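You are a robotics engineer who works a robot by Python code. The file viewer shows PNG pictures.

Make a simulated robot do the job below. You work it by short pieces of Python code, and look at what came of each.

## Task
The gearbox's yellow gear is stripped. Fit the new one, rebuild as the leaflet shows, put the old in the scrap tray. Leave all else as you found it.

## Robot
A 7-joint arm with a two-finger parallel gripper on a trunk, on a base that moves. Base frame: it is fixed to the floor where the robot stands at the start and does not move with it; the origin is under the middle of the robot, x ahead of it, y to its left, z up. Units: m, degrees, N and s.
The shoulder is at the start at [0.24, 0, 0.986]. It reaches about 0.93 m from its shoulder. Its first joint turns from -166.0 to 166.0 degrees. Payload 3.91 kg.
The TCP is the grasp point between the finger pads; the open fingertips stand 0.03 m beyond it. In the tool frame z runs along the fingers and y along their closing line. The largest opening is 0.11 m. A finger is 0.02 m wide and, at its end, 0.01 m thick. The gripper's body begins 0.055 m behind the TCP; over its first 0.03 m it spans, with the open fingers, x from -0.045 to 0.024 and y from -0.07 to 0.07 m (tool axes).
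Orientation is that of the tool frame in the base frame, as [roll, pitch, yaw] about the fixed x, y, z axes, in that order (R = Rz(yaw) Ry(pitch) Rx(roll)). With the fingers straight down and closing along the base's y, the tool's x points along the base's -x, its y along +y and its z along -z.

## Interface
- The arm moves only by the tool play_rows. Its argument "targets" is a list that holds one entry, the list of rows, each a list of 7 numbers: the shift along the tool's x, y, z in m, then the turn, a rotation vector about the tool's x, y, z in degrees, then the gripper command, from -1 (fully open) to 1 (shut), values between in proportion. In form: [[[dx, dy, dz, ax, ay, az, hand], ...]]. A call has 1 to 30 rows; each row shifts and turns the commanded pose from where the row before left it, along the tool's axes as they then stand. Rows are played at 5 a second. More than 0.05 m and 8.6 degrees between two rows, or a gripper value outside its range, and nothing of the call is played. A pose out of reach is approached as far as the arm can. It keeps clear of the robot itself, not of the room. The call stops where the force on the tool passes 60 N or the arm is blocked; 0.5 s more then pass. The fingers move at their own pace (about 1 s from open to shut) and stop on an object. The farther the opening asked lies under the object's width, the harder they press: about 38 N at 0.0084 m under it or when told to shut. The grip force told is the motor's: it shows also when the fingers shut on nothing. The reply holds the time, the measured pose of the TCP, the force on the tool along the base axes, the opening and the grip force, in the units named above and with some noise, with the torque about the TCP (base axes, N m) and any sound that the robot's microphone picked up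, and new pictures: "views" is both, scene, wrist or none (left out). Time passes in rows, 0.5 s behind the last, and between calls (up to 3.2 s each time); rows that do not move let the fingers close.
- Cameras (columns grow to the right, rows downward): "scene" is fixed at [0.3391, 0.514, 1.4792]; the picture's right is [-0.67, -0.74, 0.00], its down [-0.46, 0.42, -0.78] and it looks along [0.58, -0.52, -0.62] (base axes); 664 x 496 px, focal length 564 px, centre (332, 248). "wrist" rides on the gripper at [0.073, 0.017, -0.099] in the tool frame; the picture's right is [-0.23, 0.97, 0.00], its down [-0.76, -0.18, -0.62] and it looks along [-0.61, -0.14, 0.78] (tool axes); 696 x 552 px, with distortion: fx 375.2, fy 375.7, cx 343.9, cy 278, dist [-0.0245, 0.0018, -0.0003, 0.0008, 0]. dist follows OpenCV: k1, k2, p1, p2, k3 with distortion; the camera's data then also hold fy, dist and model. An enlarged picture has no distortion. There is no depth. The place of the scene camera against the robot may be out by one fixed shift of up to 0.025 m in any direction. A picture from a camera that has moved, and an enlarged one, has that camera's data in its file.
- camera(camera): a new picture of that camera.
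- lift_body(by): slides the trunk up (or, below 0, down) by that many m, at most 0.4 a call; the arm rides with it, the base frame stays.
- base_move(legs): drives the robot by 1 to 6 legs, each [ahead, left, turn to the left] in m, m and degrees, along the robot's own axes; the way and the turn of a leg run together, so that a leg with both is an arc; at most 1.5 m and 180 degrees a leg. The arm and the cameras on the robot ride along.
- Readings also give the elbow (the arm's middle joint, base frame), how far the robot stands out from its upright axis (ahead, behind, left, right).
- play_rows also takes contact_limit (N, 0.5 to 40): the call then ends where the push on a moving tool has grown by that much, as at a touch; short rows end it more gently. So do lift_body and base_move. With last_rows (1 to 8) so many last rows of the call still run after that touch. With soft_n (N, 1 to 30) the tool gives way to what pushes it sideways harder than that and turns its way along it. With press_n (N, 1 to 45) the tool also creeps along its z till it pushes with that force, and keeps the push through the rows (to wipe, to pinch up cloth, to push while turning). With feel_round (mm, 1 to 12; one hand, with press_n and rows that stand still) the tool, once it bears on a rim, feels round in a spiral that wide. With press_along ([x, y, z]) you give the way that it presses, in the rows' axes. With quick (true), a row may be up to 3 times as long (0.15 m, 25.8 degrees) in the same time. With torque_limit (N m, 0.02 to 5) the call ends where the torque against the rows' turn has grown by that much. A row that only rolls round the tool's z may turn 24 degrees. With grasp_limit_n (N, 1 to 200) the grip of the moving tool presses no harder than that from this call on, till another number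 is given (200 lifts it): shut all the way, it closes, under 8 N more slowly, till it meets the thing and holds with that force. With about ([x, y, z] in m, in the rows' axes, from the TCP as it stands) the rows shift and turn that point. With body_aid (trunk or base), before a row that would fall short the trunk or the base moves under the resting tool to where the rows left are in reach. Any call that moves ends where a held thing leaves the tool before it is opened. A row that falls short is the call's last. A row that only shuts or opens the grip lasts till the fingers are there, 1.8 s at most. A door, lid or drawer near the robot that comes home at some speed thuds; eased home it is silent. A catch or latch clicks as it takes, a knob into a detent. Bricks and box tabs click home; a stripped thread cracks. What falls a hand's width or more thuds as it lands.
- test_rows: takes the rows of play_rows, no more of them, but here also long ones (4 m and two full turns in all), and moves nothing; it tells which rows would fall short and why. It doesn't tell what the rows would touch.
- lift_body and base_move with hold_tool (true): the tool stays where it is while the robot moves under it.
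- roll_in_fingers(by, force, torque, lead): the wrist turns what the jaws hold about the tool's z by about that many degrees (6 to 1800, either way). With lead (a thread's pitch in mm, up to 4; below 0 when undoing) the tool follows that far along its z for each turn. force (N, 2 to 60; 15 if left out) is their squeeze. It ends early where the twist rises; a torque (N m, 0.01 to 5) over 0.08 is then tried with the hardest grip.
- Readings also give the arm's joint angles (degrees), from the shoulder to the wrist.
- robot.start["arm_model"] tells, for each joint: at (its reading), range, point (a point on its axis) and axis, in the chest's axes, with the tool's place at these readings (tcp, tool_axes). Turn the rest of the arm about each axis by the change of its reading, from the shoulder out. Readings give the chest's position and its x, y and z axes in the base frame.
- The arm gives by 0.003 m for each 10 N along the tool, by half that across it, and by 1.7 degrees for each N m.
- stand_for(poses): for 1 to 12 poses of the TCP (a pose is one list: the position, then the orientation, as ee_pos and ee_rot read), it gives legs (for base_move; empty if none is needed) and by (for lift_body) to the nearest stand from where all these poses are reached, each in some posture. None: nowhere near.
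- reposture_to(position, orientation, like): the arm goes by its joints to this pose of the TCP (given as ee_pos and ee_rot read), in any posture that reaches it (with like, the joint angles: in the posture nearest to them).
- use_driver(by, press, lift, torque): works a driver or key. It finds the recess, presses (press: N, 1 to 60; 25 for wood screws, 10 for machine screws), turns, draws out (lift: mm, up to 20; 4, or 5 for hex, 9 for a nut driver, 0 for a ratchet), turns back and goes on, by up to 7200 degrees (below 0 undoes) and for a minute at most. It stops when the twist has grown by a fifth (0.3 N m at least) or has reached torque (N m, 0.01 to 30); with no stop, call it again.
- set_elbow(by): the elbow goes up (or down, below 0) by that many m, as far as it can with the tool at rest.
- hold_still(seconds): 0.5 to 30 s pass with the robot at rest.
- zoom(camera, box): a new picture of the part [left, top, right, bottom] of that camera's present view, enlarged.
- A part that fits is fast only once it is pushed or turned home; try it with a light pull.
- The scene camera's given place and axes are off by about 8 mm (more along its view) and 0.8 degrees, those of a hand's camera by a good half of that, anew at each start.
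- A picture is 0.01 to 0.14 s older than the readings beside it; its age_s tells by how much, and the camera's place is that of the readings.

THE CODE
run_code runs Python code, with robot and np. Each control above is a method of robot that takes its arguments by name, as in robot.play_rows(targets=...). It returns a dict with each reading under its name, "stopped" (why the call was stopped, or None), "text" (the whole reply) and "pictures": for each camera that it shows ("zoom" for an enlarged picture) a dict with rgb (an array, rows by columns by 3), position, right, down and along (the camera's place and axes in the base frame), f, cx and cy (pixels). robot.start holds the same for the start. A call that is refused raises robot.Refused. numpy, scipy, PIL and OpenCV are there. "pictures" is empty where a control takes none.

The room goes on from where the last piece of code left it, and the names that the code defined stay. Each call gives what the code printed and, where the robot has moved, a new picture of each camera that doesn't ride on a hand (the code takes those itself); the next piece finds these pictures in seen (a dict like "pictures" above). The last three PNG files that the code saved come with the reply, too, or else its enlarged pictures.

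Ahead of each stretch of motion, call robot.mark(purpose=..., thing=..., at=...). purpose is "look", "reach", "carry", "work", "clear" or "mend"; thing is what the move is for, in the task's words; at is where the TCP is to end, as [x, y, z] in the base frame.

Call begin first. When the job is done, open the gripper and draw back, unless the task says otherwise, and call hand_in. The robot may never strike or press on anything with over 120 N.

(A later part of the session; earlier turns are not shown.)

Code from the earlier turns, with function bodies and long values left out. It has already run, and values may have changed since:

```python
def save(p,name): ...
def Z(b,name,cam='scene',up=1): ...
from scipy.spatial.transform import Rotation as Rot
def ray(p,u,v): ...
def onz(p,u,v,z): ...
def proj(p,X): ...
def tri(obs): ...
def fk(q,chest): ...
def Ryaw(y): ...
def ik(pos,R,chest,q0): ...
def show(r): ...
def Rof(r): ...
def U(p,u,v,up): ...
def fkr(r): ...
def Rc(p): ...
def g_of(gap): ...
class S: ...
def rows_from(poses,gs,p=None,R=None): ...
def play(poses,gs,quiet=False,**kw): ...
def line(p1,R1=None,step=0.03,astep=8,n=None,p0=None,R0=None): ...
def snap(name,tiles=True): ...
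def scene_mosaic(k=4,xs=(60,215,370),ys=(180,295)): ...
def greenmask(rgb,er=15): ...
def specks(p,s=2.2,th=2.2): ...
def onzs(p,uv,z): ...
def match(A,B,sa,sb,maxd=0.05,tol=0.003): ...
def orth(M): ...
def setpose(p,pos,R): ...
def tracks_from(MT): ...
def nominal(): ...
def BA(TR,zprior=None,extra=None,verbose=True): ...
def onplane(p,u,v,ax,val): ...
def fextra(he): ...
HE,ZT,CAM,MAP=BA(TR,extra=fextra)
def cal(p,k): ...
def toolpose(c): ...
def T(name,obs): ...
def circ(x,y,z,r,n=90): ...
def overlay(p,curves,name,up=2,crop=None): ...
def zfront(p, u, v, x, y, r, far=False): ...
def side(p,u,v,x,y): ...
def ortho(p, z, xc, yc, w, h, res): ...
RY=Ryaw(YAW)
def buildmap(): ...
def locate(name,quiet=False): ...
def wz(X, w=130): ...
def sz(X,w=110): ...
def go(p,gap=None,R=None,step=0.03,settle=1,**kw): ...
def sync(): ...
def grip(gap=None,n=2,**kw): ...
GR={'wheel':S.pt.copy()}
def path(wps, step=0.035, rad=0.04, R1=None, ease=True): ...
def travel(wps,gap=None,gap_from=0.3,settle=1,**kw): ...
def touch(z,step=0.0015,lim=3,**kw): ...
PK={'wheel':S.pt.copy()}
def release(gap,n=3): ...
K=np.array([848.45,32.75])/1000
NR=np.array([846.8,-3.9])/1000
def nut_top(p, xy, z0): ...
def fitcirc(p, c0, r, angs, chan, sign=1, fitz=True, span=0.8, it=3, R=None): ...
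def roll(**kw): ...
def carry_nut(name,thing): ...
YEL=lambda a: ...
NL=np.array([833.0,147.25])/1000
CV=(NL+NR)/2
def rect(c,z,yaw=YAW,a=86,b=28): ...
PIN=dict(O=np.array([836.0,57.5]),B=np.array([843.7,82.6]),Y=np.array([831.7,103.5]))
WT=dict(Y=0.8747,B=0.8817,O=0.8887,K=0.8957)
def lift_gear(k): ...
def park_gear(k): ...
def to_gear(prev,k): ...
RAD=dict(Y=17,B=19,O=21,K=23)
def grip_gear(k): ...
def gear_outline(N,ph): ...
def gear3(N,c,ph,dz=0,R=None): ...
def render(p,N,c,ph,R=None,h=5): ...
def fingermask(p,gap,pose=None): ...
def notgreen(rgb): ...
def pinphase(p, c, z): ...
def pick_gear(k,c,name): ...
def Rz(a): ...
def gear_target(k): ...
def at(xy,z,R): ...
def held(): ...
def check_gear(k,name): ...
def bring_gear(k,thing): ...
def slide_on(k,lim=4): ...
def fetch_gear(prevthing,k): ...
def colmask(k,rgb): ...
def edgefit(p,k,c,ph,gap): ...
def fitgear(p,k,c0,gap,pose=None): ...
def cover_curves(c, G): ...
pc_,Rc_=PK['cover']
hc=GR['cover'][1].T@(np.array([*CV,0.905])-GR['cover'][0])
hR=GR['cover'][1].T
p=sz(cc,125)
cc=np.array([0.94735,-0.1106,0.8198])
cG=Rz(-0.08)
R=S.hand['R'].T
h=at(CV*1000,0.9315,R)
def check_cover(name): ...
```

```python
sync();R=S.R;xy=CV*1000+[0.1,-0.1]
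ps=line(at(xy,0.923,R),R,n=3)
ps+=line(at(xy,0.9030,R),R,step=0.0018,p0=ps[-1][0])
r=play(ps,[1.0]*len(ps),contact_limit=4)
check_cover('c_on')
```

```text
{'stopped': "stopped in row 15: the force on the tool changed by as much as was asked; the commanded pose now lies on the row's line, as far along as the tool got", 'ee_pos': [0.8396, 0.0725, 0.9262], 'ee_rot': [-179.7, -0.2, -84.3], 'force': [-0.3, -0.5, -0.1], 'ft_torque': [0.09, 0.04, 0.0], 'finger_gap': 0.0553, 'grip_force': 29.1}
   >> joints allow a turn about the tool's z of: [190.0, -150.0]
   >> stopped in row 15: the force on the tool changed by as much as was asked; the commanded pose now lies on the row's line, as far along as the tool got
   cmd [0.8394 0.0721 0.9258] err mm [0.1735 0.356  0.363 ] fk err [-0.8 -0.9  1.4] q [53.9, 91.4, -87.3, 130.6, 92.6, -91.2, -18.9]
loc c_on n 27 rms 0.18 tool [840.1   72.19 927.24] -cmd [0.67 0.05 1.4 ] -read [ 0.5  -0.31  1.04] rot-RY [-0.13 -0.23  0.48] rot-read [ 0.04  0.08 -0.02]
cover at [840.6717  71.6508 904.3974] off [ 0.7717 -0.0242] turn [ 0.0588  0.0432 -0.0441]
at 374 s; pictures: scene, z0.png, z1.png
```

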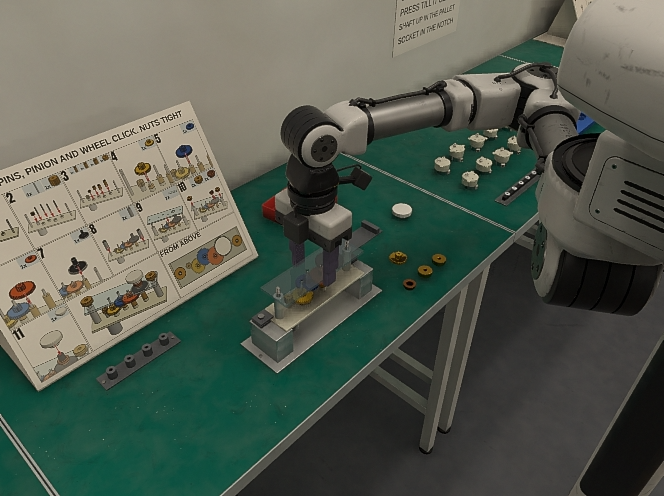

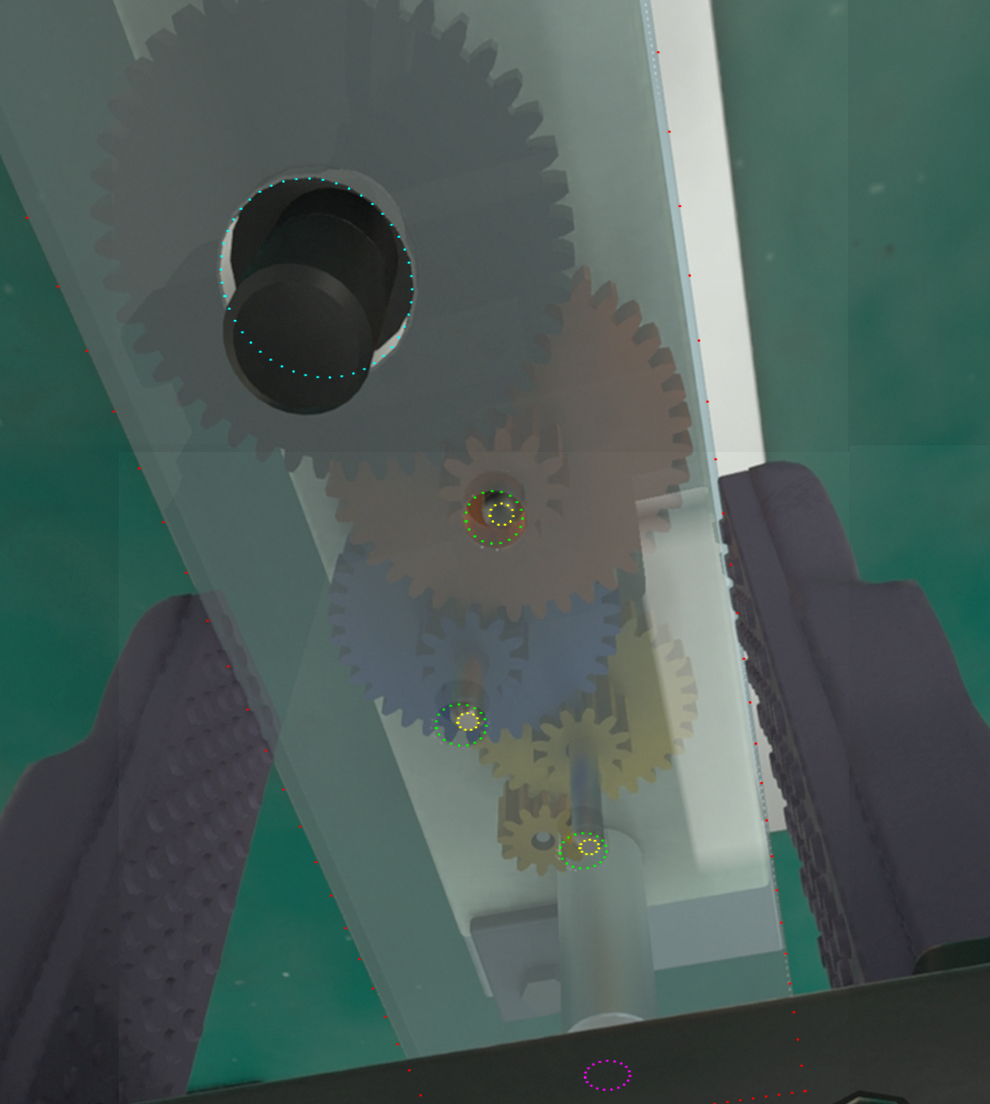

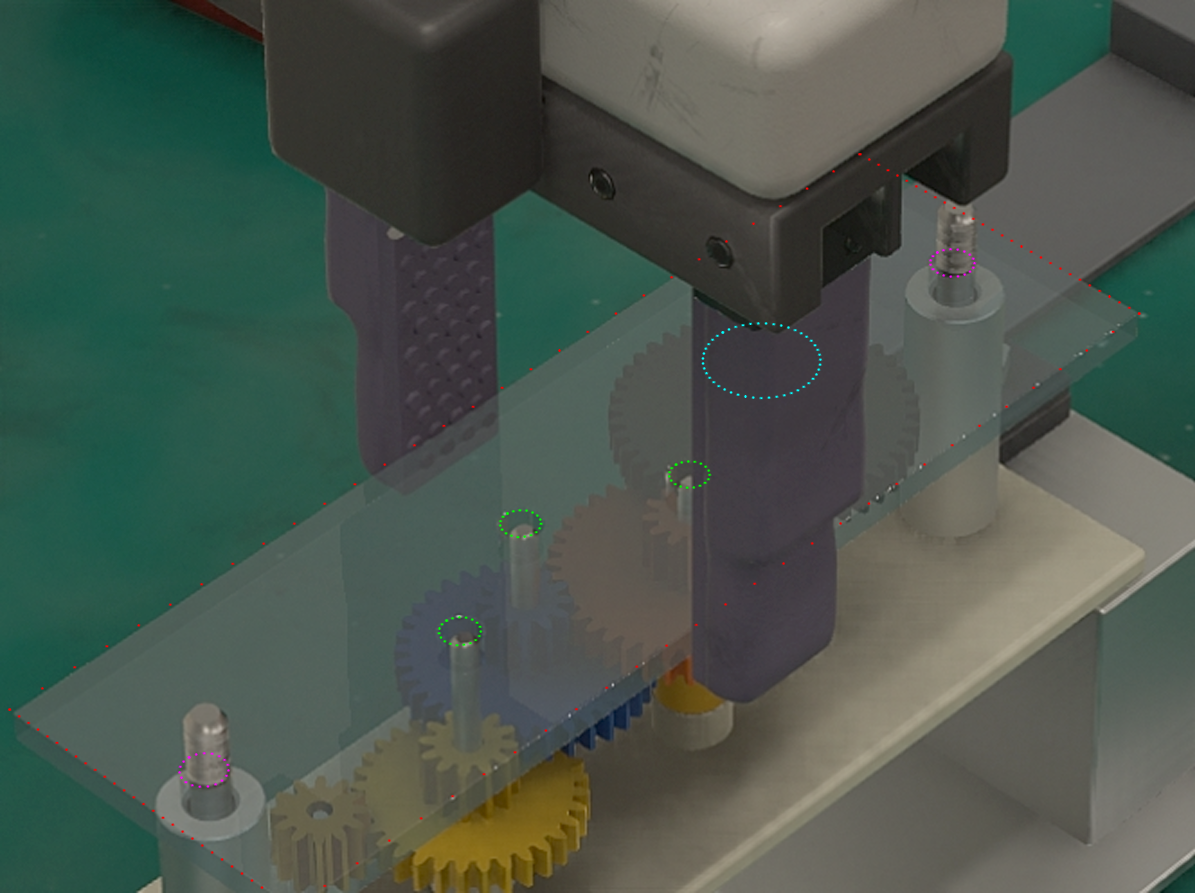

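```python
sync()
r=go(S.p+[-0.0006,0,0.0002],R=S.R,settle=0)
d=locate('c_on2');c,G=held();print(c[:2]-CV*1000,c[2]);save(d['full'],'w.png')
```

```text
{'stopped': None, 'ee_pos': [0.8396, 0.0725, 0.9262], 'ee_rot': [-179.7, -0.2, -84.3], 'force': [0.2, 0.2, 0.0], 'ft_torque': [0.02, -0.01, 0.02], 'finger_gap': 0.0553, 'grip_force': 29.3}
   >> joints allow a turn about the tool's z of: [190.0, -150.0]
   cmd [0.8395 0.0722 0.9274] err mm [ 0.1048  0.3088 -1.235 ] fk err [-0.8 -0.9 -0.2] q [53.9, 91.4, -87.3, 130.6, 92.6, -91.2, -18.9]
loc c_on2 n 27 rms 0.21 tool [840.16  72.2  927.21] -cmd [ 0.66  0.01 -0.23] -read [ 0.56 -0.3   1.01] rot-RY [-0.13 -0.23  0.47] rot-read [ 0.05  0.08 -0.03]
[ 0.8355 -0.0095] 904.3719276847278
at 374 s; pictures: scene, w.png
```

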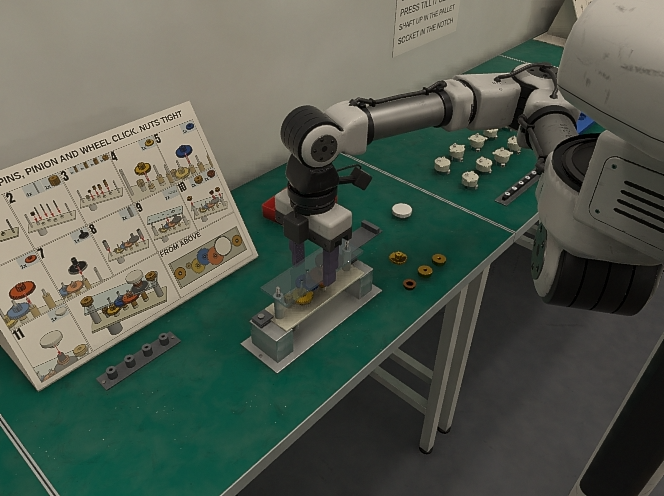

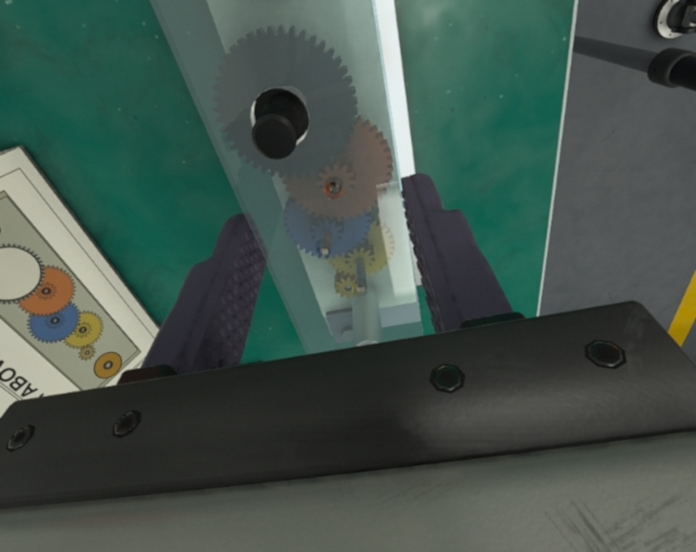

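```python
r=go(S.p+[-0.0007,0,0.0],R=S.R,settle=2)
d=locate('c_on3');c,G=held();print(c[:2]-CV*1000,c[2])
p=wz([*K,0.905],130);overlay(p,cover_curves(c/1000,G)[1:2]+[circ(*K*1000,904.6,6,40)],'z0.png',1)
```

```text
{'stopped': None, 'ee_pos': [0.8383, 0.0734, 0.9283], 'ee_rot': [-179.7, -0.2, -84.3], 'force': [-0.1, -0.1, -0.2], 'ft_torque': [0.04, -0.01, 0.01], 'finger_gap': 0.0553, 'grip_force': 29.3}
   >> mean force: [0.1, 0.2, 0.19]
   >> joints allow a turn about the tool's z of: [190.0, -150.0]
   cmd [0.8388 0.0722 0.9274] err mm [-0.4952  1.2088  0.865 ] fk err [-1.1 -1.2 -0.3] q [54.0, 91.4, -87.3, 130.8, 92.6, -91.2, -18.7]
loc c_on3 n 28 rms 0.21 tool [838.66  72.23 927.23] -cmd [-0.13  0.04 -0.21] -read [ 0.36 -1.17 -1.07] rot-RY [-0.15 -0.27  0.47] rot-read [ 0.02  0.05 -0.03]
[-0.6468  0.0087] 904.3915946929135
at 375 s; pictures: scene, z0.png
```

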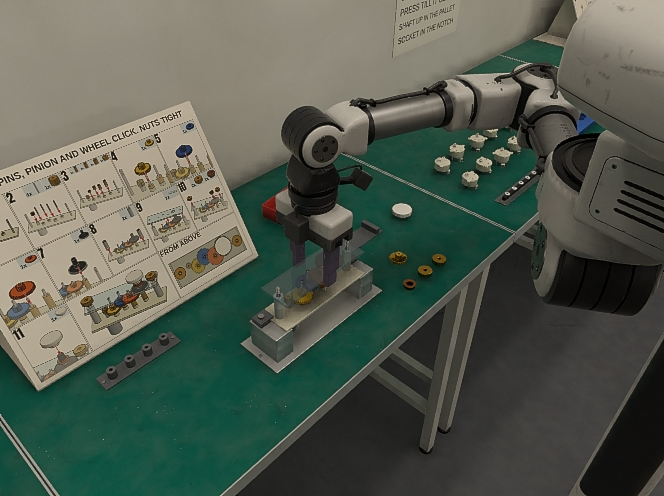

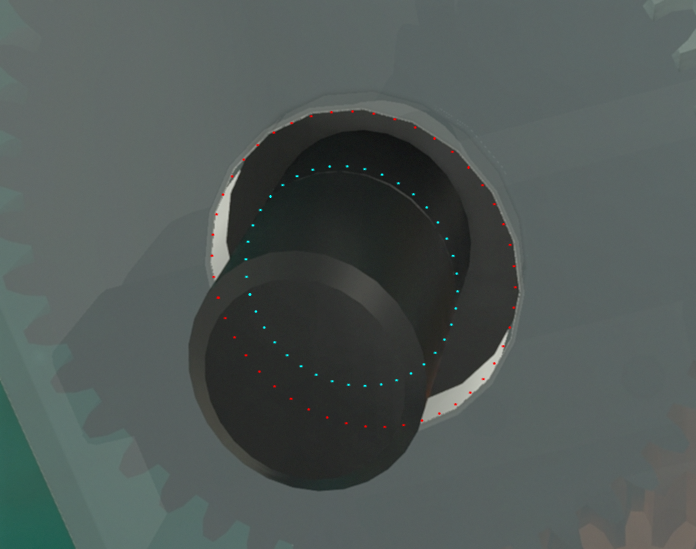

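```python
r=go(S.p+[0.0007,0,-0.001],R=S.R,settle=2)
d=locate('c_on4');c,G=held();print(c[:2]-CV*1000,c[2])
p=wz([*K,0.905],130);overlay(p,cover_curves(c/1000,G)[1:2]+[circ(*K*1000,904.6,6,40)],'z0.png',0.8)
```

```text
{'stopped': None, 'ee_pos': [0.8383, 0.0734, 0.9283], 'ee_rot': [-179.6, -0.2, -84.3], 'force': [-0.4, -0.2, 2.6], 'ft_torque': [0.04, -0.04, 0.0], 'finger_gap': 0.0553, 'grip_force': 29.0}
   >> mean force: [0.04, -0.72, 2.2]
   >> joints allow a turn about the tool's z of: [190.0, -150.0]
   cmd [0.8395 0.0722 0.9264] err mm [-1.1952  1.2088  1.865 ] fk err [-1.6 -1.4  0.8] q [54.0, 91.4, -87.3, 130.8, 92.5, -91.2, -18.7]
loc c_on4 n 26 rms 0.18 tool [838.76  72.21 927.2 ] -cmd [-0.73  0.01  0.76] -read [ 0.46 -1.19 -1.1 ] rot-RY [-0.11 -0.32  0.47] rot-read [ 0.05  0.1  -0.03]
[-0.5276 -0.0022] 904.3621639230545
at 376 s; pictures: scene, z0.png
```

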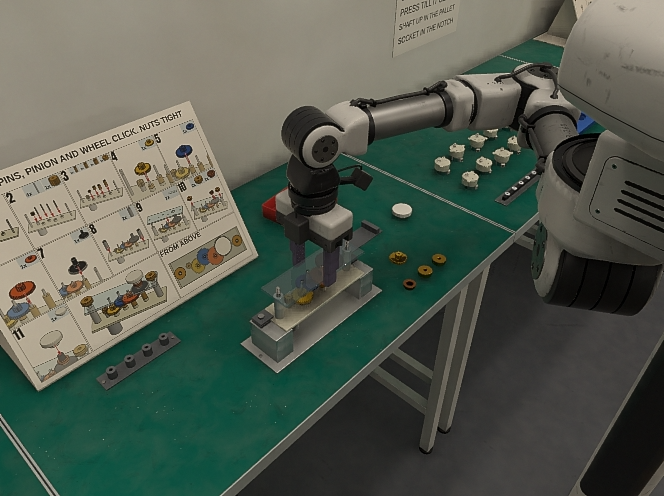

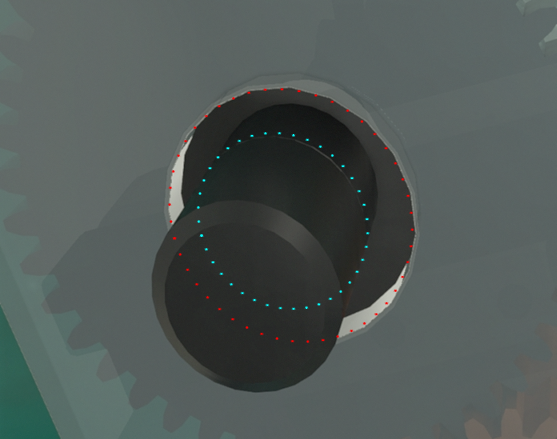

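```python
r=go(S.p+[-0.0001,0,0.0012],R=S.R,settle=1)
d=locate('c_on5');c,G=held();print(c[:2]-CV*1000,c[2]);COV=(c/1000,G)
sync();xy=PK['bush'][:2]
robot.mark(purpose='clear',thing='cover',at=[*S.p[:2],0.98])
release(0.070,1)
robot.mark(purpose='reach',thing='bush',at=[*xy,0.8357])
r=travel([[*S.p[:2],0.995],[0.80,-0.05,0.985],[*xy,0.95],[*xy,0.853]],gap=0.036,gap_from=0.35,rad=0.035,settle=2,step=0.028)
d=locate('b_hover2')
p=wz([*xy,0.806],150);RED=lambda a:a[...,0]-a[...,1]
zb=ZT*1000+9.3
c,e=fitcirc(p,[*xy*1000,zb-0.3],10.9,np.radians(np.linspace(15,170,50)),RED,fitz=False,span=1.2);print(c,e)
overlay(p,[circ(*c[:2],zb,11),circ(*c[:2],zb-4,11),circ(*c[:2],zb,7,40)],'z0.png',1.2)
```

```text
{'stopped': None, 'ee_pos': [0.8383, 0.0734, 0.9283], 'ee_rot': [-179.7, -0.2, -84.3], 'force': [0.1, 0.4, 0.0], 'ft_torque': [0.03, 0.01, 0.0], 'finger_gap': 0.0553, 'grip_force': 28.5}
   >> joints allow a turn about the tool's z of: [190.0, -150.0]
   cmd [0.8394 0.0722 0.9276] err mm [-1.0952  1.2088  0.665 ] fk err [-1.8 -0.6 -0.5] q [53.9, 91.4, -87.3, 130.8, 92.6, -91.2, -18.7]
loc c_on5 n 27 rms 0.24 tool [838.75  72.28 927.2 ] -cmd [-0.64  0.09 -0.44] -read [ 0.45 -1.12 -1.1 ] rot-RY [-0.14 -0.26  0.47] rot-read [ 0.03  0.06 -0.03]
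[-0.5632  0.0657] 904.3614419538429
{'stopped': None, 'ee_pos': [0.784, -0.0992, 0.8532], 'ee_rot': [-179.9, -0.1, -84.7], 'force': [-0.4, -0.6, 0.1], 'ft_torque': [0.0, -0.01, 0.0], 'finger_gap': 0.0365, 'grip_force': 0.1}
   >> mean force: [0.1, 0.33, -0.3]
   >> joints allow a turn about the tool's z of: [220.0, -130.0]
   cmd [ 0.7838 -0.099   0.853 ] err mm [ 0.1905 -0.1954  0.2   ] fk err [ 0.  -1.1  1.6] q [88.6, 81.0, -97.4, 138.2, 78.4, -91.9, -45.1]
loc b_hover2 n 43 rms 0.31 tool [784.02 -99.59 853.85] -cmd [ 0.21 -0.59  0.85] -read [ 0.02 -0.39  0.65] rot-RY [-0.06 -0.06  0.06] rot-read [ 0.03  0.05 -0.04]
[784.1798 -98.7374 807.7571] 0.002954875631848708
at 380 s; pictures: scene, z0.png
```

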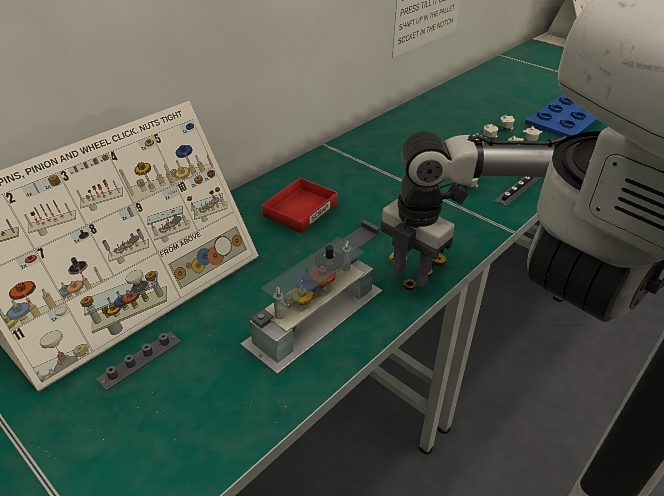

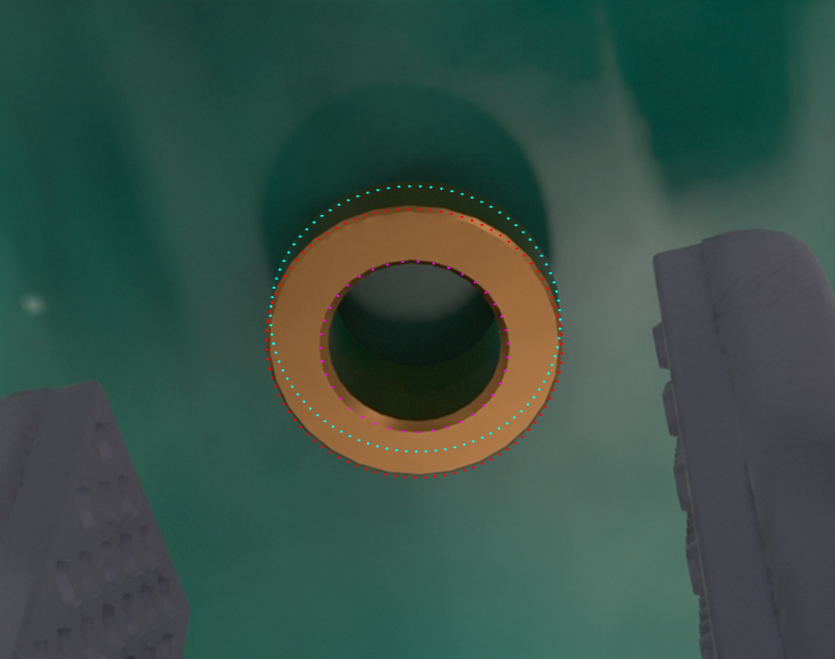

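```python
sync();zb=ZT*1000+9.1
r=go([0.78400,-0.09890,0.8357],step=0.010,settle=1)
r=grip(n=1,grasp_limit_n=18)
d=locate('b_pick')
p=wz([*xy,0.806],150)
ang=np.radians(np.r_[np.linspace(50,125,25),np.linspace(225,310,25)])
c,e=fitcirc(p,[784.2,-98.95,zb],10.75,ang,RED,fitz=False,span=1.0);print(c,e)
overlay(p,[circ(*c[:2],zb,10.75),circ(*c[:2],zb-4,11),circ(*c[:2],zb,7,40)],'z2.png',0.9)
S.hand=dict(c=S.Rt.T@(c/1000-S.pt),R=S.Rt.T);print(S.hand['c'])
assert 0.019<r['finger_gap']<0.023 and np.linalg.norm(S.hand['c'][:2])<0.0015
sync();R=S.R;h=at(K*1000,0.936,R)
robot.mark(purpose='carry',thing='bush',at=list(at(K*1000,0.9088,R)))
r=travel([[*S.p[:2],0.97],[0.82,-0.02,0.998],[*h[:2],0.995],h],rad=0.035,settle=2,step=0.028,R1=R)
def check_bush(name):
    d=locate(name);c,G=held();print('bush at',c,'off',c[:2]-K*1000,'turn',Rot.from_matrix(G).as_rotvec(degrees=True))
    cv=[circ(*c,10.75),circ(*c,7,40),circ(*K*1000,921.8,5,40),cover_curves(*COV)[1]]
    overlay(wz([*K,0.92],160),cv,'z0.png',1.2);overlay(sz([*K,0.917]),cv,'z1.png',2.5,[190,120,480,400])
check_bush('b_over')
```

```text
{'stopped': None, 'ee_pos': [0.7832, -0.0978, 0.8342], 'ee_rot': [-179.9, -0.1, -84.7], 'force': [1.6, 0.9, -0.2], 'ft_torque': [0.03, 0.05, 0.02], 'finger_gap': 0.0365, 'grip_force': 0.0}
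   >> joints allow a turn about the tool's z of: [220.0, -130.0]
   cmd [ 0.784  -0.0989  0.8357] err mm [-0.8  1.1 -1.5] fk err [-0.6  0.7  0.5] q [88.6, 79.8, -100.4, 137.7, 75.4, -90.7, -45.3]
{'stopped': None, 'ee_pos': [0.7834, -0.0979, 0.8342], 'ee_rot': [179.8, 0.1, -84.7], 'force': [0.1, 0.9, -0.4], 'ft_torque': [0.05, -0.03, 0.01], 'finger_gap': 0.0213, 'grip_force': 18.0}
   >> mean force: [0.13, 0.02, 0.19]
   >> joints allow a turn about the tool's z of: [220.0, -130.0]
   cmd [ 0.784  -0.0989  0.8357] err mm [-0.6  1.  -1.5] fk err [-0.1  0.5  0.3] q [88.6, 79.7, -100.3, 137.4, 75.8, -90.7, -45.5]
loc b_pick n 28 rms 0.45 tool [784.09 -98.33 835.27] -cmd [ 0.09  0.57 -0.43] -read [ 0.69 -0.43  1.07] rot-RY [0.16 0.14 0.05] rot-read [ 0.08 -0.07 -0.05]
[784.4549 -98.8218 807.8571] 0.27207310444105204
[ 0.0006 -0.0004  0.0274]
{'stopped': None, 'ee_pos': [0.8497, 0.0345, 0.9639], 'ee_rot': [179.9, 0.1, -84.7], 'force': [0.3, 0.4, -0.2], 'ft_torque': [0.04, 0.01, -0.01], 'finger_gap': 0.0213, 'grip_force': 18.3}
   >> mean force: [0.29, 0.26, -0.3]
   >> joints allow a turn about the tool's z of: [200.0, -140.0]
   cmd [0.8481 0.0332 0.9634] err mm [1.6112 1.2559 0.4862] fk err [ 0.4  0.8 -1.5] q [60.0, 95.7, -83.4, 129.1, 98.8, -91.4, -25.7]
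loc b_over n 58 rms 0.15 tool [849.32  33.41 962.54] -cmd [ 1.23  0.17 -0.88] -read [-0.38 -1.09 -1.36] rot-RY [0.18 0.13 0.08] rot-read [ 0.09  0.03 -0.03]
bush at [849.6827  32.9243 935.1242] off [1.2327 0.1743] turn [ 0.0151 -0.0049  0.0226]
at 386 s; pictures: scene, z2.png, z0.png, z1.png
```

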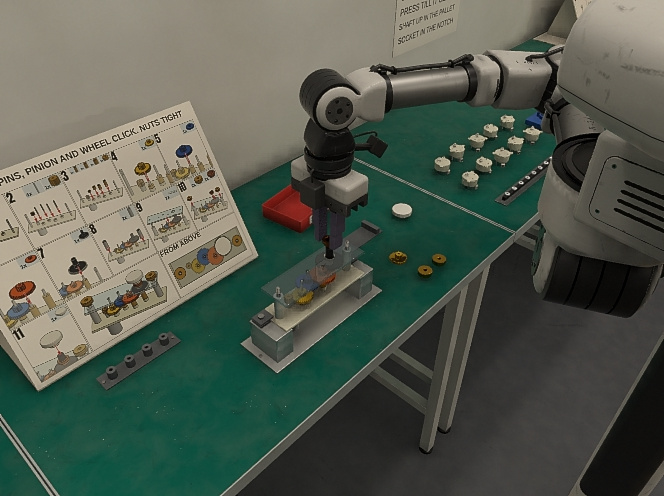

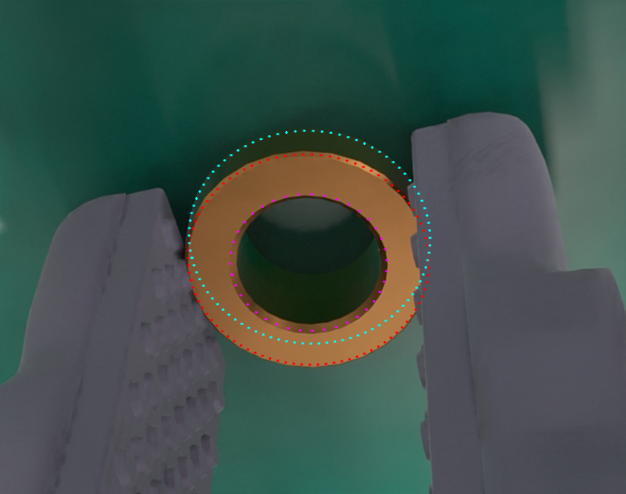

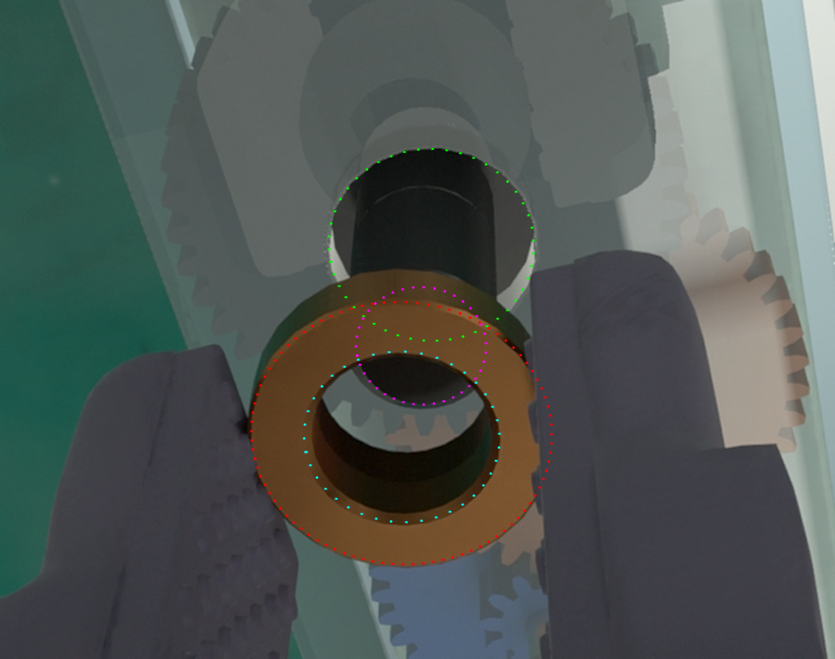

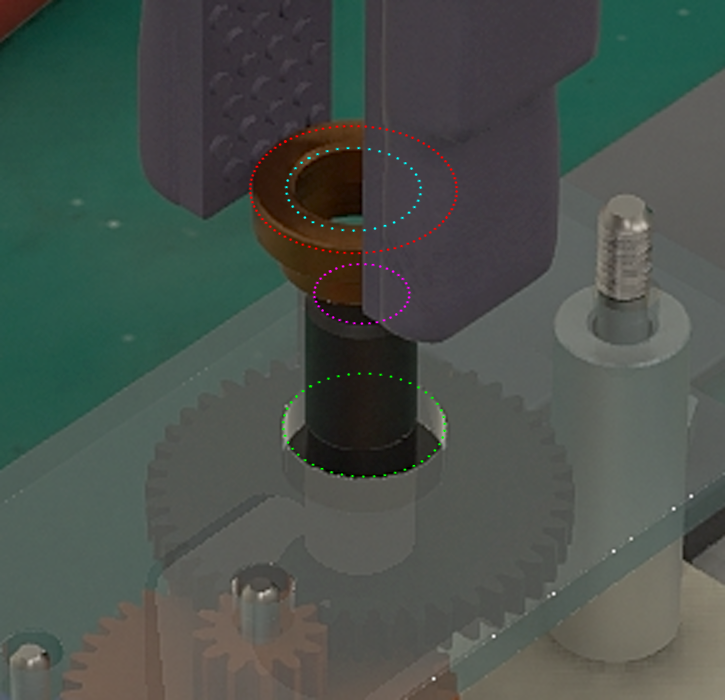

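```python
sync();R=S.R;xy=K*1000+[-0.2,0]
ps=line(at(xy,0.9325,R),R,n=1)
ps+=line(at(xy,0.9070,R),R,step=0.002,p0=ps[-1][0])
r=play(ps,[1.0]*len(ps),contact_limit=5)
check_bush('b_on')
```

```text
{'stopped': None, 'ee_pos': [0.8456, 0.0337, 0.9361], 'ee_rot': [179.9, 0.0, -84.7], 'force': [0.5, -0.7, 3.7], 'ft_torque': [-0.05, -0.04, 0.0], 'finger_gap': 0.0213, 'grip_force': 18.7}
   >> joints allow a turn about the tool's z of: [200.0, -140.0]
   cmd [0.8479 0.0332 0.9344] err mm [-2.2863  0.4633  1.6861] fk err [-1.5  0.2  2.5] q [60.2, 94.1, -87.3, 130.1, 95.0, -89.3, -25.2]
loc b_on n 46 rms 0.21 tool [847.03  33.27 936.07] -cmd [-0.85  0.04  1.66] -read [ 1.43 -0.43 -0.03] rot-RY [0.16 0.09 0.06] rot-read [ 0.17 -0.01 -0.04]
bush at [847.4163  32.7781 908.6609] off [-1.0337  0.0281] turn [-0.0023 -0.0452  0.0107]
at 389 s; pictures: scene, z0.png, z1.png
```

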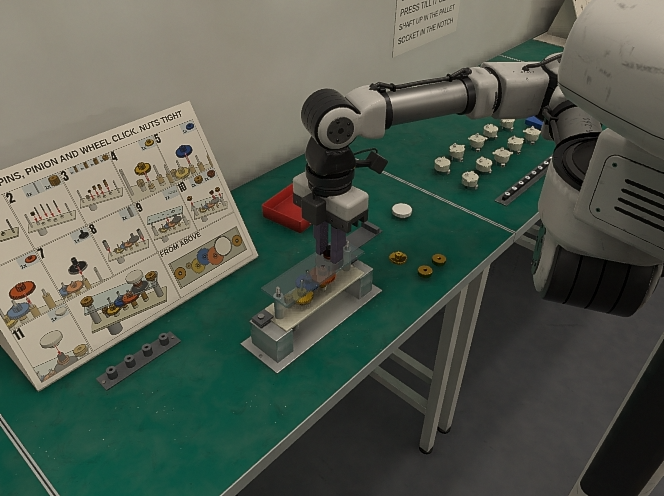

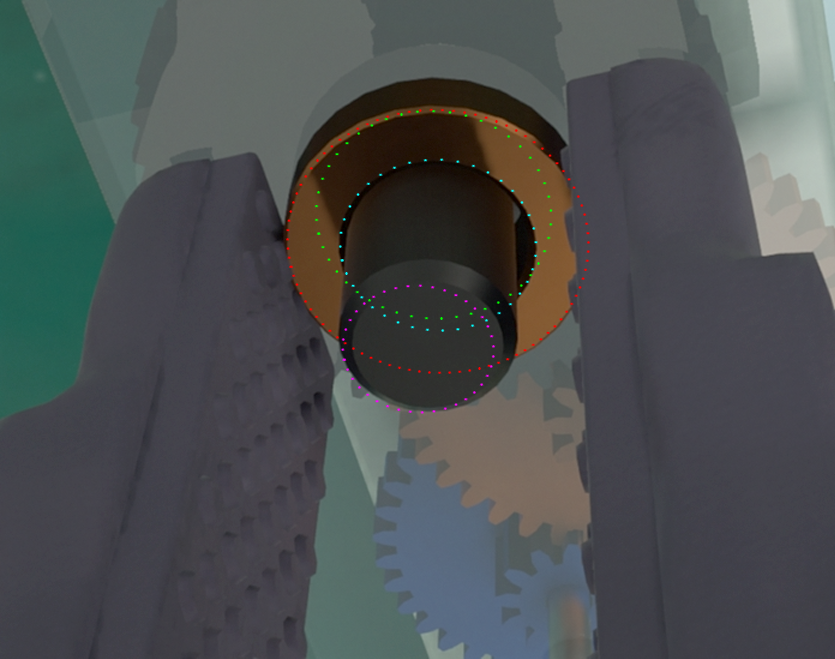

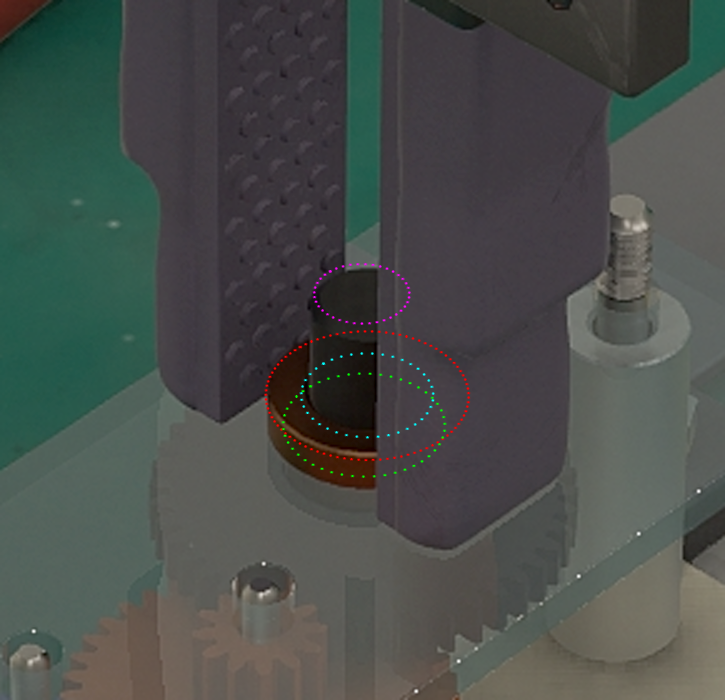

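```python
robot.mark(purpose='clear',thing='bush',at=[*K,0.98])
r=play([(S.p+[0.0002,0,0.0014],S.R)]*2,[1.0,g_of(0.038)],quiet=True)
def over_nut(name,thing):
    xy=PK[name][:2]
    robot.mark(purpose='reach',thing=thing,at=[*xy,0.834])
    r=travel([[*S.p[:2],0.995],[0.80,-0.08,0.985],[*xy,0.95],[*xy,0.855]],gap=0.038,rad=0.035,settle=2,step=0.028)
    d=locate(name+'_hover2')
    p=wz([*xy,0.81],150)
    c,e=fitcirc(p,[*xy*1000,ZT*1000+13.3],12.35,np.radians(np.linspace(15,170,50)),YEL,fitz=False,span=1.5,it=4);print(c,e)
    overlay(p,[circ(*c,12.5),circ(*c,3.9,30)],'z0.png',1.0)
    return c
c=over_nut('nutR','right nut')
overlay(sz([*K,0.91]),[circ(*K*1000,908.8,10.75),circ(*K*1000,921.8,5,40),circ(*K*1000,895.7,23)],'z1.png',2.5,[170,110,500,390])
```

```text
{'stopped': None, 'ee_pos': [0.784, -0.1416, 0.8548], 'ee_rot': [179.8, -0.4, -85.0], 'force': [0.0, 0.6, 0.2], 'ft_torque': [0.0, 0.01, 0.06], 'finger_gap': 0.0381, 'grip_force': 0.1}
   >> mean force: [0.76, 0.43, -0.04]
   >> joints allow a turn about the tool's z of: [230.0, -120.0]
   cmd [ 0.7867 -0.1433  0.855 ] err mm [-2.6645  1.7162 -0.2   ] fk err [-2.   0.1  0.4] q [93.4, 84.4, -97.4, 135.3, 80.6, -89.2, -52.4]
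loc nutR_hover2 n 27 rms 0.31 tool [ 785.38 -143.6   855.7 ] -cmd [-1.29 -0.28  0.7 ] -read [ 1.38 -2.    0.9 ] rot-RY [-0.39  0.07 -0.4 ] rot-read [ 0.03 -0.1  -0.19]
[ 786.9229 -142.7422  812.0571] 0.07705688236630515
at 394 s; pictures: scene, z0.png, z1.png
```

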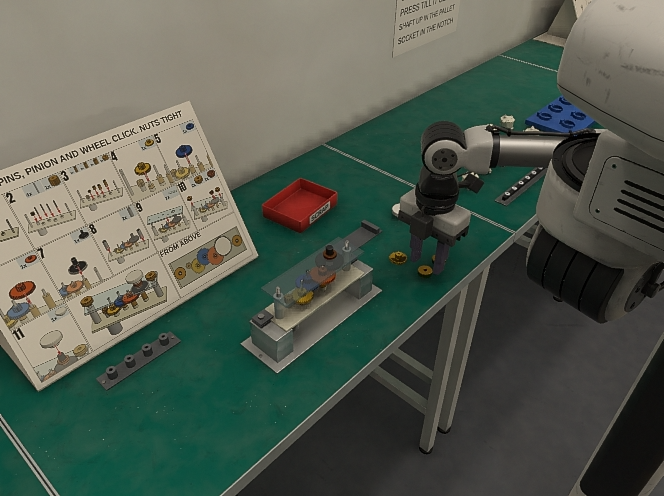

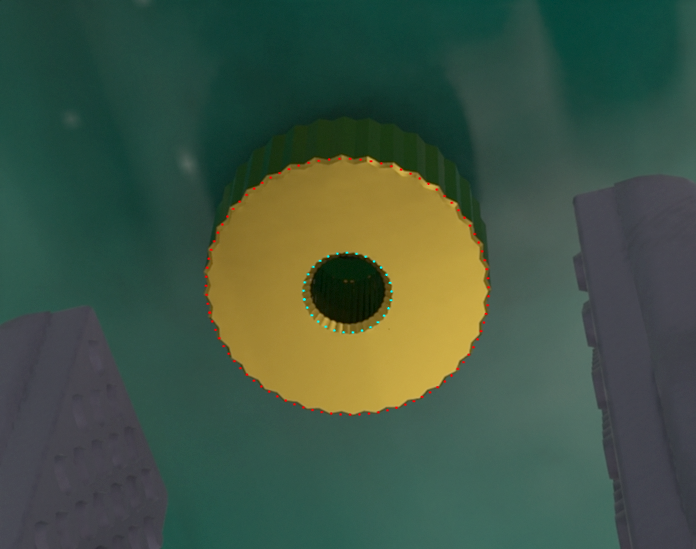

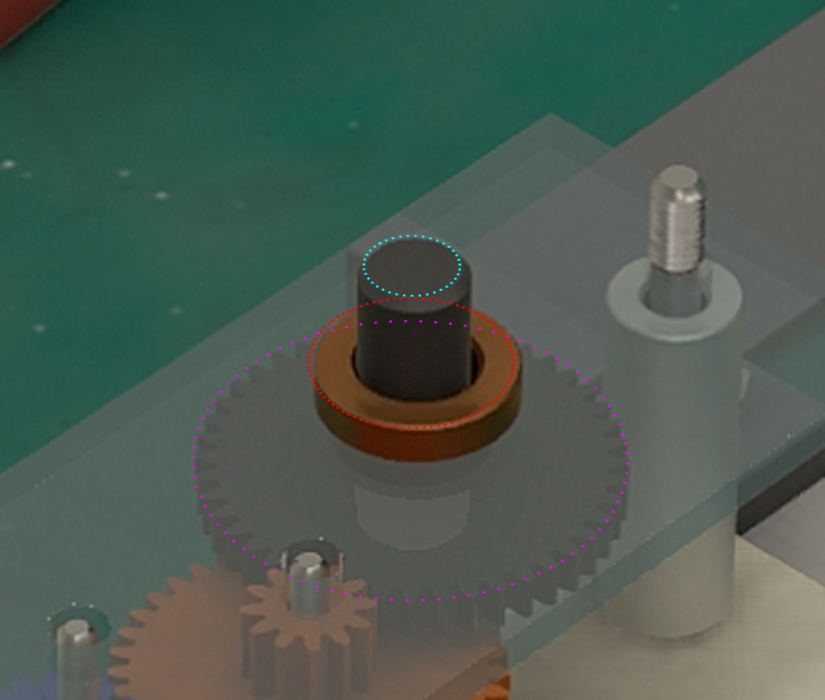

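```python
AX=np.array([-0.0002,-0.00028,0])
def check_nut(name,XY):
    d=locate(name);c,G=held();print('nut at',c,'off',c[:2]-XY*1000,'turn',Rot.from_matrix(G).as_rotvec(degrees=True))
    cv=[circ(*c,12.5),circ(*c,3.9,30),circ(*XY*1000,915.9,2,20)]
    overlay(wz(c/1000,150),cv,'z0.png',1.0);overlay(sz([*XY,0.917]),cv,'z1.png',2.2,[190,120,480,380])
def bring_nut(c,name,thing,XY):
    sync()
    r=go(np.array([*c[:2]/1000,0.8368])-RY@AX,step=0.010,settle=1)
    r=grip(n=1,grasp_limit_n=18)
    d=locate(name+'_pick');p=wz(c/1000,150)
    c,e=fitcirc(p,c,12.35,np.radians(np.linspace(35,135,50)),YEL,fitz=False,span=1.0,it=4);print(c,e)
    S.hand=dict(c=S.Rt.T@(c/1000-S.pt),R=S.Rt.T);print('in hand',S.hand['c']*1000)
    assert 0.022<r['finger_gap']<0.026 and np.linalg.norm(S.hand['c'][:2])<0.002
    sync();R=S.R;h=at(XY*1000,0.9345,R)
    robot.mark(purpose='carry',thing=thing,at=list(at(XY*1000,0.922,R)))
    r=travel([[*S.p[:2],0.97],[0.82,min(h[1]-0.04,0.0),0.998],[*h[:2],0.995],h],rad=0.035,settle=2,step=0.028,R1=R)
    check_nut(name+'_over',XY)
bring_nut(c,'nutR','right nut',NR)
```

```text
{'stopped': None, 'ee_pos': [0.7863, -0.1426, 0.8373], 'ee_rot': [-180.0, 0.3, -84.6], 'force': [-0.5, 0.6, 1.1], 'ft_torque': [0.01, -0.02, 0.0], 'finger_gap': 0.0381, 'grip_force': 0.1}
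   >> joints allow a turn about the tool's z of: [230.0, -120.0]
   cmd [ 0.7867 -0.143   0.8368] err mm [-0.3621  0.3667  0.5   ] fk err [-0.1  0.1 -0. ] q [93.4, 82.9, -100.0, 134.2, 78.3, -87.8, -53.6]
{'stopped': None, 'ee_pos': [0.7861, -0.1425, 0.837], 'ee_rot': [-180.0, 0.3, -84.6], 'force': [0.4, -0.5, -0.1], 'ft_torque': [-0.01, 0.01, 0.0], 'finger_gap': 0.0242, 'grip_force': 18.9}
   >> mean force: [0.1, 0.12, 0.18]
   >> joints allow a turn about the tool's z of: [230.0, -120.0]
   cmd [ 0.7867 -0.143   0.8368] err mm [-0.5621  0.4667  0.2   ] fk err [-0.4 -0.1  0.1] q [93.5, 82.9, -100.0, 134.3, 78.2, -87.8, -53.6]
loc nutR_pick n 24 rms 0.24 tool [ 786.49 -143.09  836.75] -cmd [-0.17 -0.12 -0.05] -read [ 0.39 -0.59 -0.25] rot-RY [0.29 0.12 0.11] rot-read [-0.    0.1  -0.09]
[ 786.7684 -142.6719  812.0571] 0.08940111156866948
in hand [-0.2574 -0.3587 24.6979]
{'stopped': None, 'ee_pos': [0.8454, -0.0032, 0.9582], 'ee_rot': [-180.0, 0.3, -84.6], 'force': [1.3, 0.1, -0.1], 'ft_torque': [0.0, -0.03, -0.03], 'finger_gap': 0.024, 'grip_force': 18.3}
   >> mean force: [0.06, 0.01, -0.47]
   >> joints allow a turn about the tool's z of: [210.0, -140.0]
   cmd [ 0.8465 -0.0043  0.9592] err mm [-1.1198  1.1165 -0.9967] fk err [0.5 0.3 0.4] q [66.3, 94.7, -83.2, 130.1, 98.2, -91.9, -31.1]
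loc nutR_over n 62 rms 0.3 tool [845.63  -4.25 959.15] -cmd [-0.89  0.07 -0.05] -read [ 0.23 -1.05  0.95] rot-RY [0.28 0.16 0.11] rot-read [-0.02  0.13 -0.09]
nut at [845.8924  -3.8368 934.4529] off [-0.9076  0.0632] turn [-0.0163  0.037   0.0078]
at 399 s; pictures: scene, z0.png, z1.png
```

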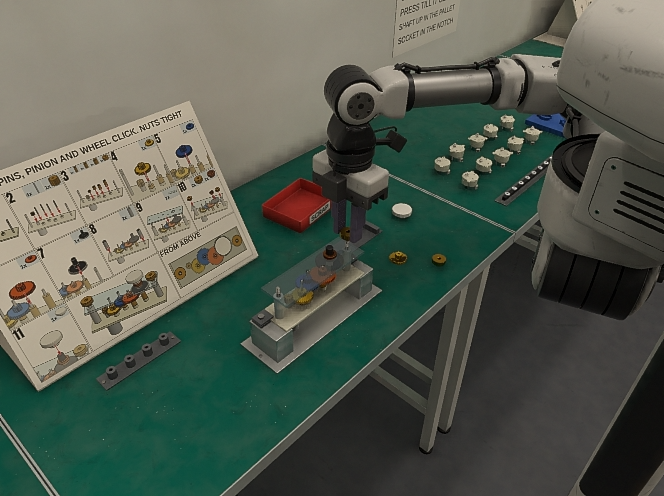

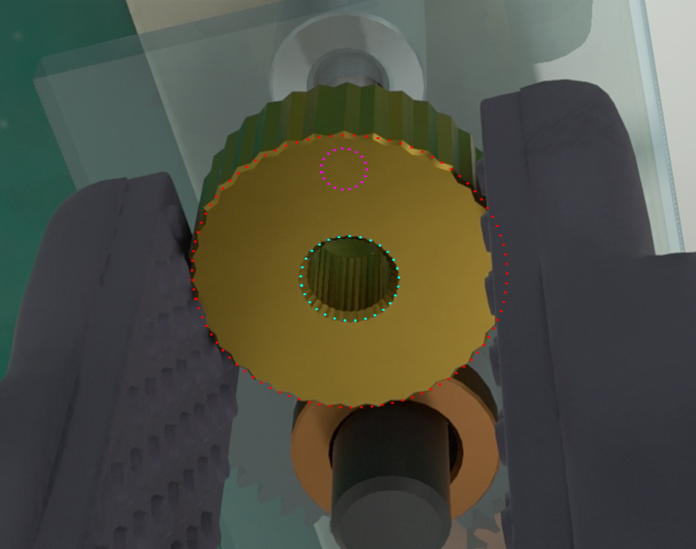

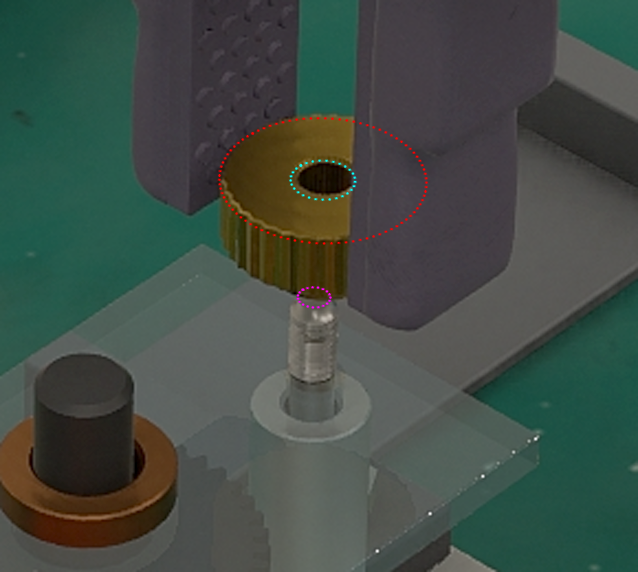

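```python
def set_nut(name,XY):
    sync();R=S.R
    ps=line(at(XY*1000,0.931,R),R,n=1)
    ps+=line(at(XY*1000,0.9208,R),R,step=0.0018,p0=ps[-1][0])
    r=play(ps,[1.0]*len(ps),contact_limit=4)
    check_nut(name+'_on',XY)
set_nut('nutR',NR)
```

```text
{'stopped': "stopped in row 7: the force on the tool changed by as much as was asked; the commanded pose now lies on the row's line, as far along as the tool got", 'ee_pos': [0.8469, -0.0029, 0.9465], 'ee_rot': [-180.0, 0.3, -84.6], 'force': [0.9, 0.0, 0.1], 'ft_torque': [0.03, -0.04, 0.03], 'finger_gap': 0.024, 'grip_force': 18.8}
   >> joints allow a turn about the tool's z of: [210.0, -140.0]
   >> stopped in row 7: the force on the tool changed by as much as was asked; the commanded pose now lies on the row's line, as far along as the tool got
   cmd [ 0.8465 -0.0043  0.9455] err mm [0.3642 1.4095 1.003 ] fk err [1.3 0.4 1.1] q [66.2, 94.2, -85.3, 130.2, 96.5, -90.7, -31.1]
loc nutR_on n 59 rms 0.2 tool [846.51  -3.87 946.56] -cmd [-0.02  0.44  1.06] -read [-0.39 -0.97  0.06] rot-RY [0.24 0.12 0.12] rot-read [-0.06  0.1  -0.08]
nut at [846.7938  -3.4817 921.8645] off [-0.0062  0.4183] turn [-0.0593  0.0004  0.018 ]
at 401 s; pictures: scene, z0.png, z1.png
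```

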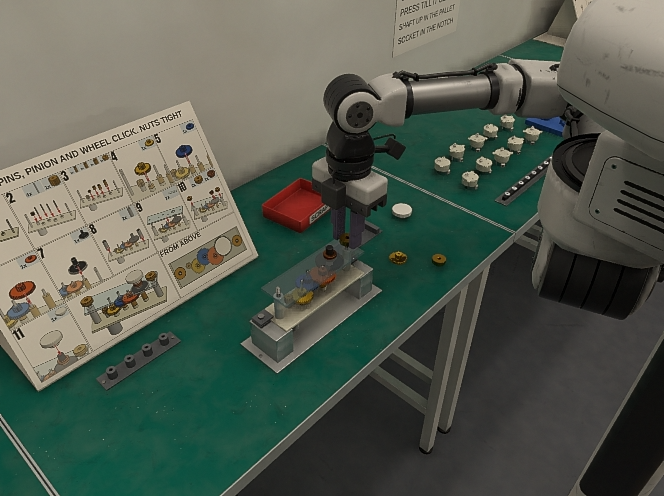

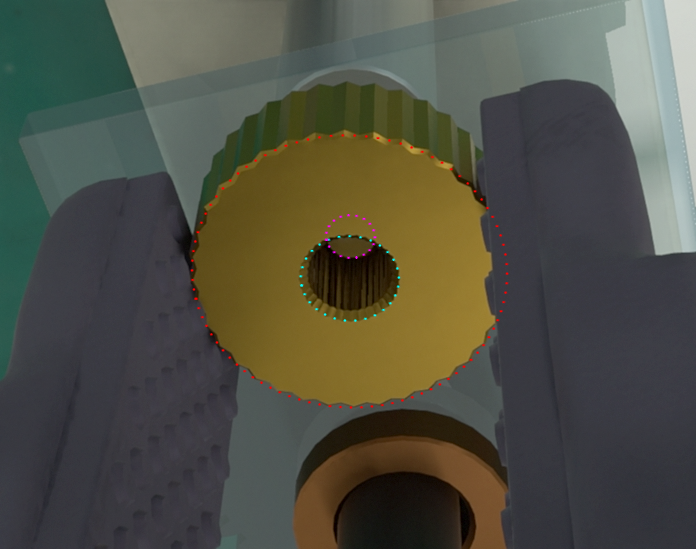

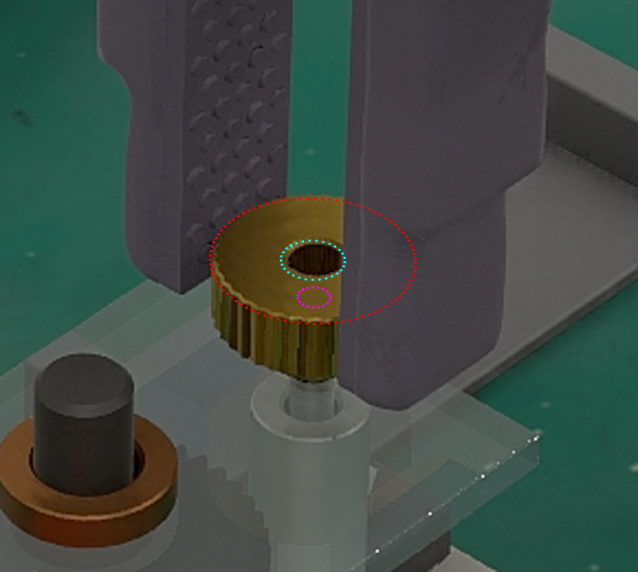

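```python
def screw(name,thing,XY):
    sync()
    robot.mark(purpose='work',thing=thing,at=[*XY,S.p[2]-0.004])
    play([(S.p.copy(),S.R)],[1.0],quiet=True,grasp_limit_n=200)
    r=roll(by=1800,force=15,torque=0.4,lead=1.0)
    d=locate(name+'_tight')
    cv=[circ(*XY*1000,918.1,12.5),circ(*XY*1000,918.1,3.9,30),circ(*XY*1000,915.9,2,20)]
    overlay(wz([*XY,0.917],150),cv,'z0.png',1.0);p=sz([*XY,0.91]);overlay(p,cv,'z1.png',2.2,[130,100,480,380]);print(nut_top(p,XY,919))
screw('nutR','right nut',NR)
```

```text
{'stopped': 'the twist at the wrist rose to the torque asked for', 'ee_pos': [0.8464, -0.0043, 0.9422], 'ee_rot': [179.6, 0.3, -138.4], 'force': [-0.1, -0.1, 0.6], 'ft_torque': [0.03, -0.01, 0.01], 'finger_gap': 0.0371, 'grip_force': 0.1}
   >> mean force: [-0.03, 0.23, 0.24]
   >> fingers rolled: 1488.0
   >> strokes: 12
   >> stopped: the twist at the wrist rose to the torque asked for
472.3 [61.6, 68.4, -72.9, 130.3, 83.6, -116.2, 22.4] [0.6723, -0.2824, 0.9866]
loc nutR_tight n 60 rms 0.38 tool [846.3   -4.09 942.15] -cmd [-0.21 -0.21 -4.42] -read [-0.1   0.21 -0.05] rot-RY [  0.43   0.19 -53.68] rot-read [-0.04 -0.06 -0.08]
(np.float64(916.5), 0.4)
at 472 s; pictures: scene, z0.png, z1.png
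```

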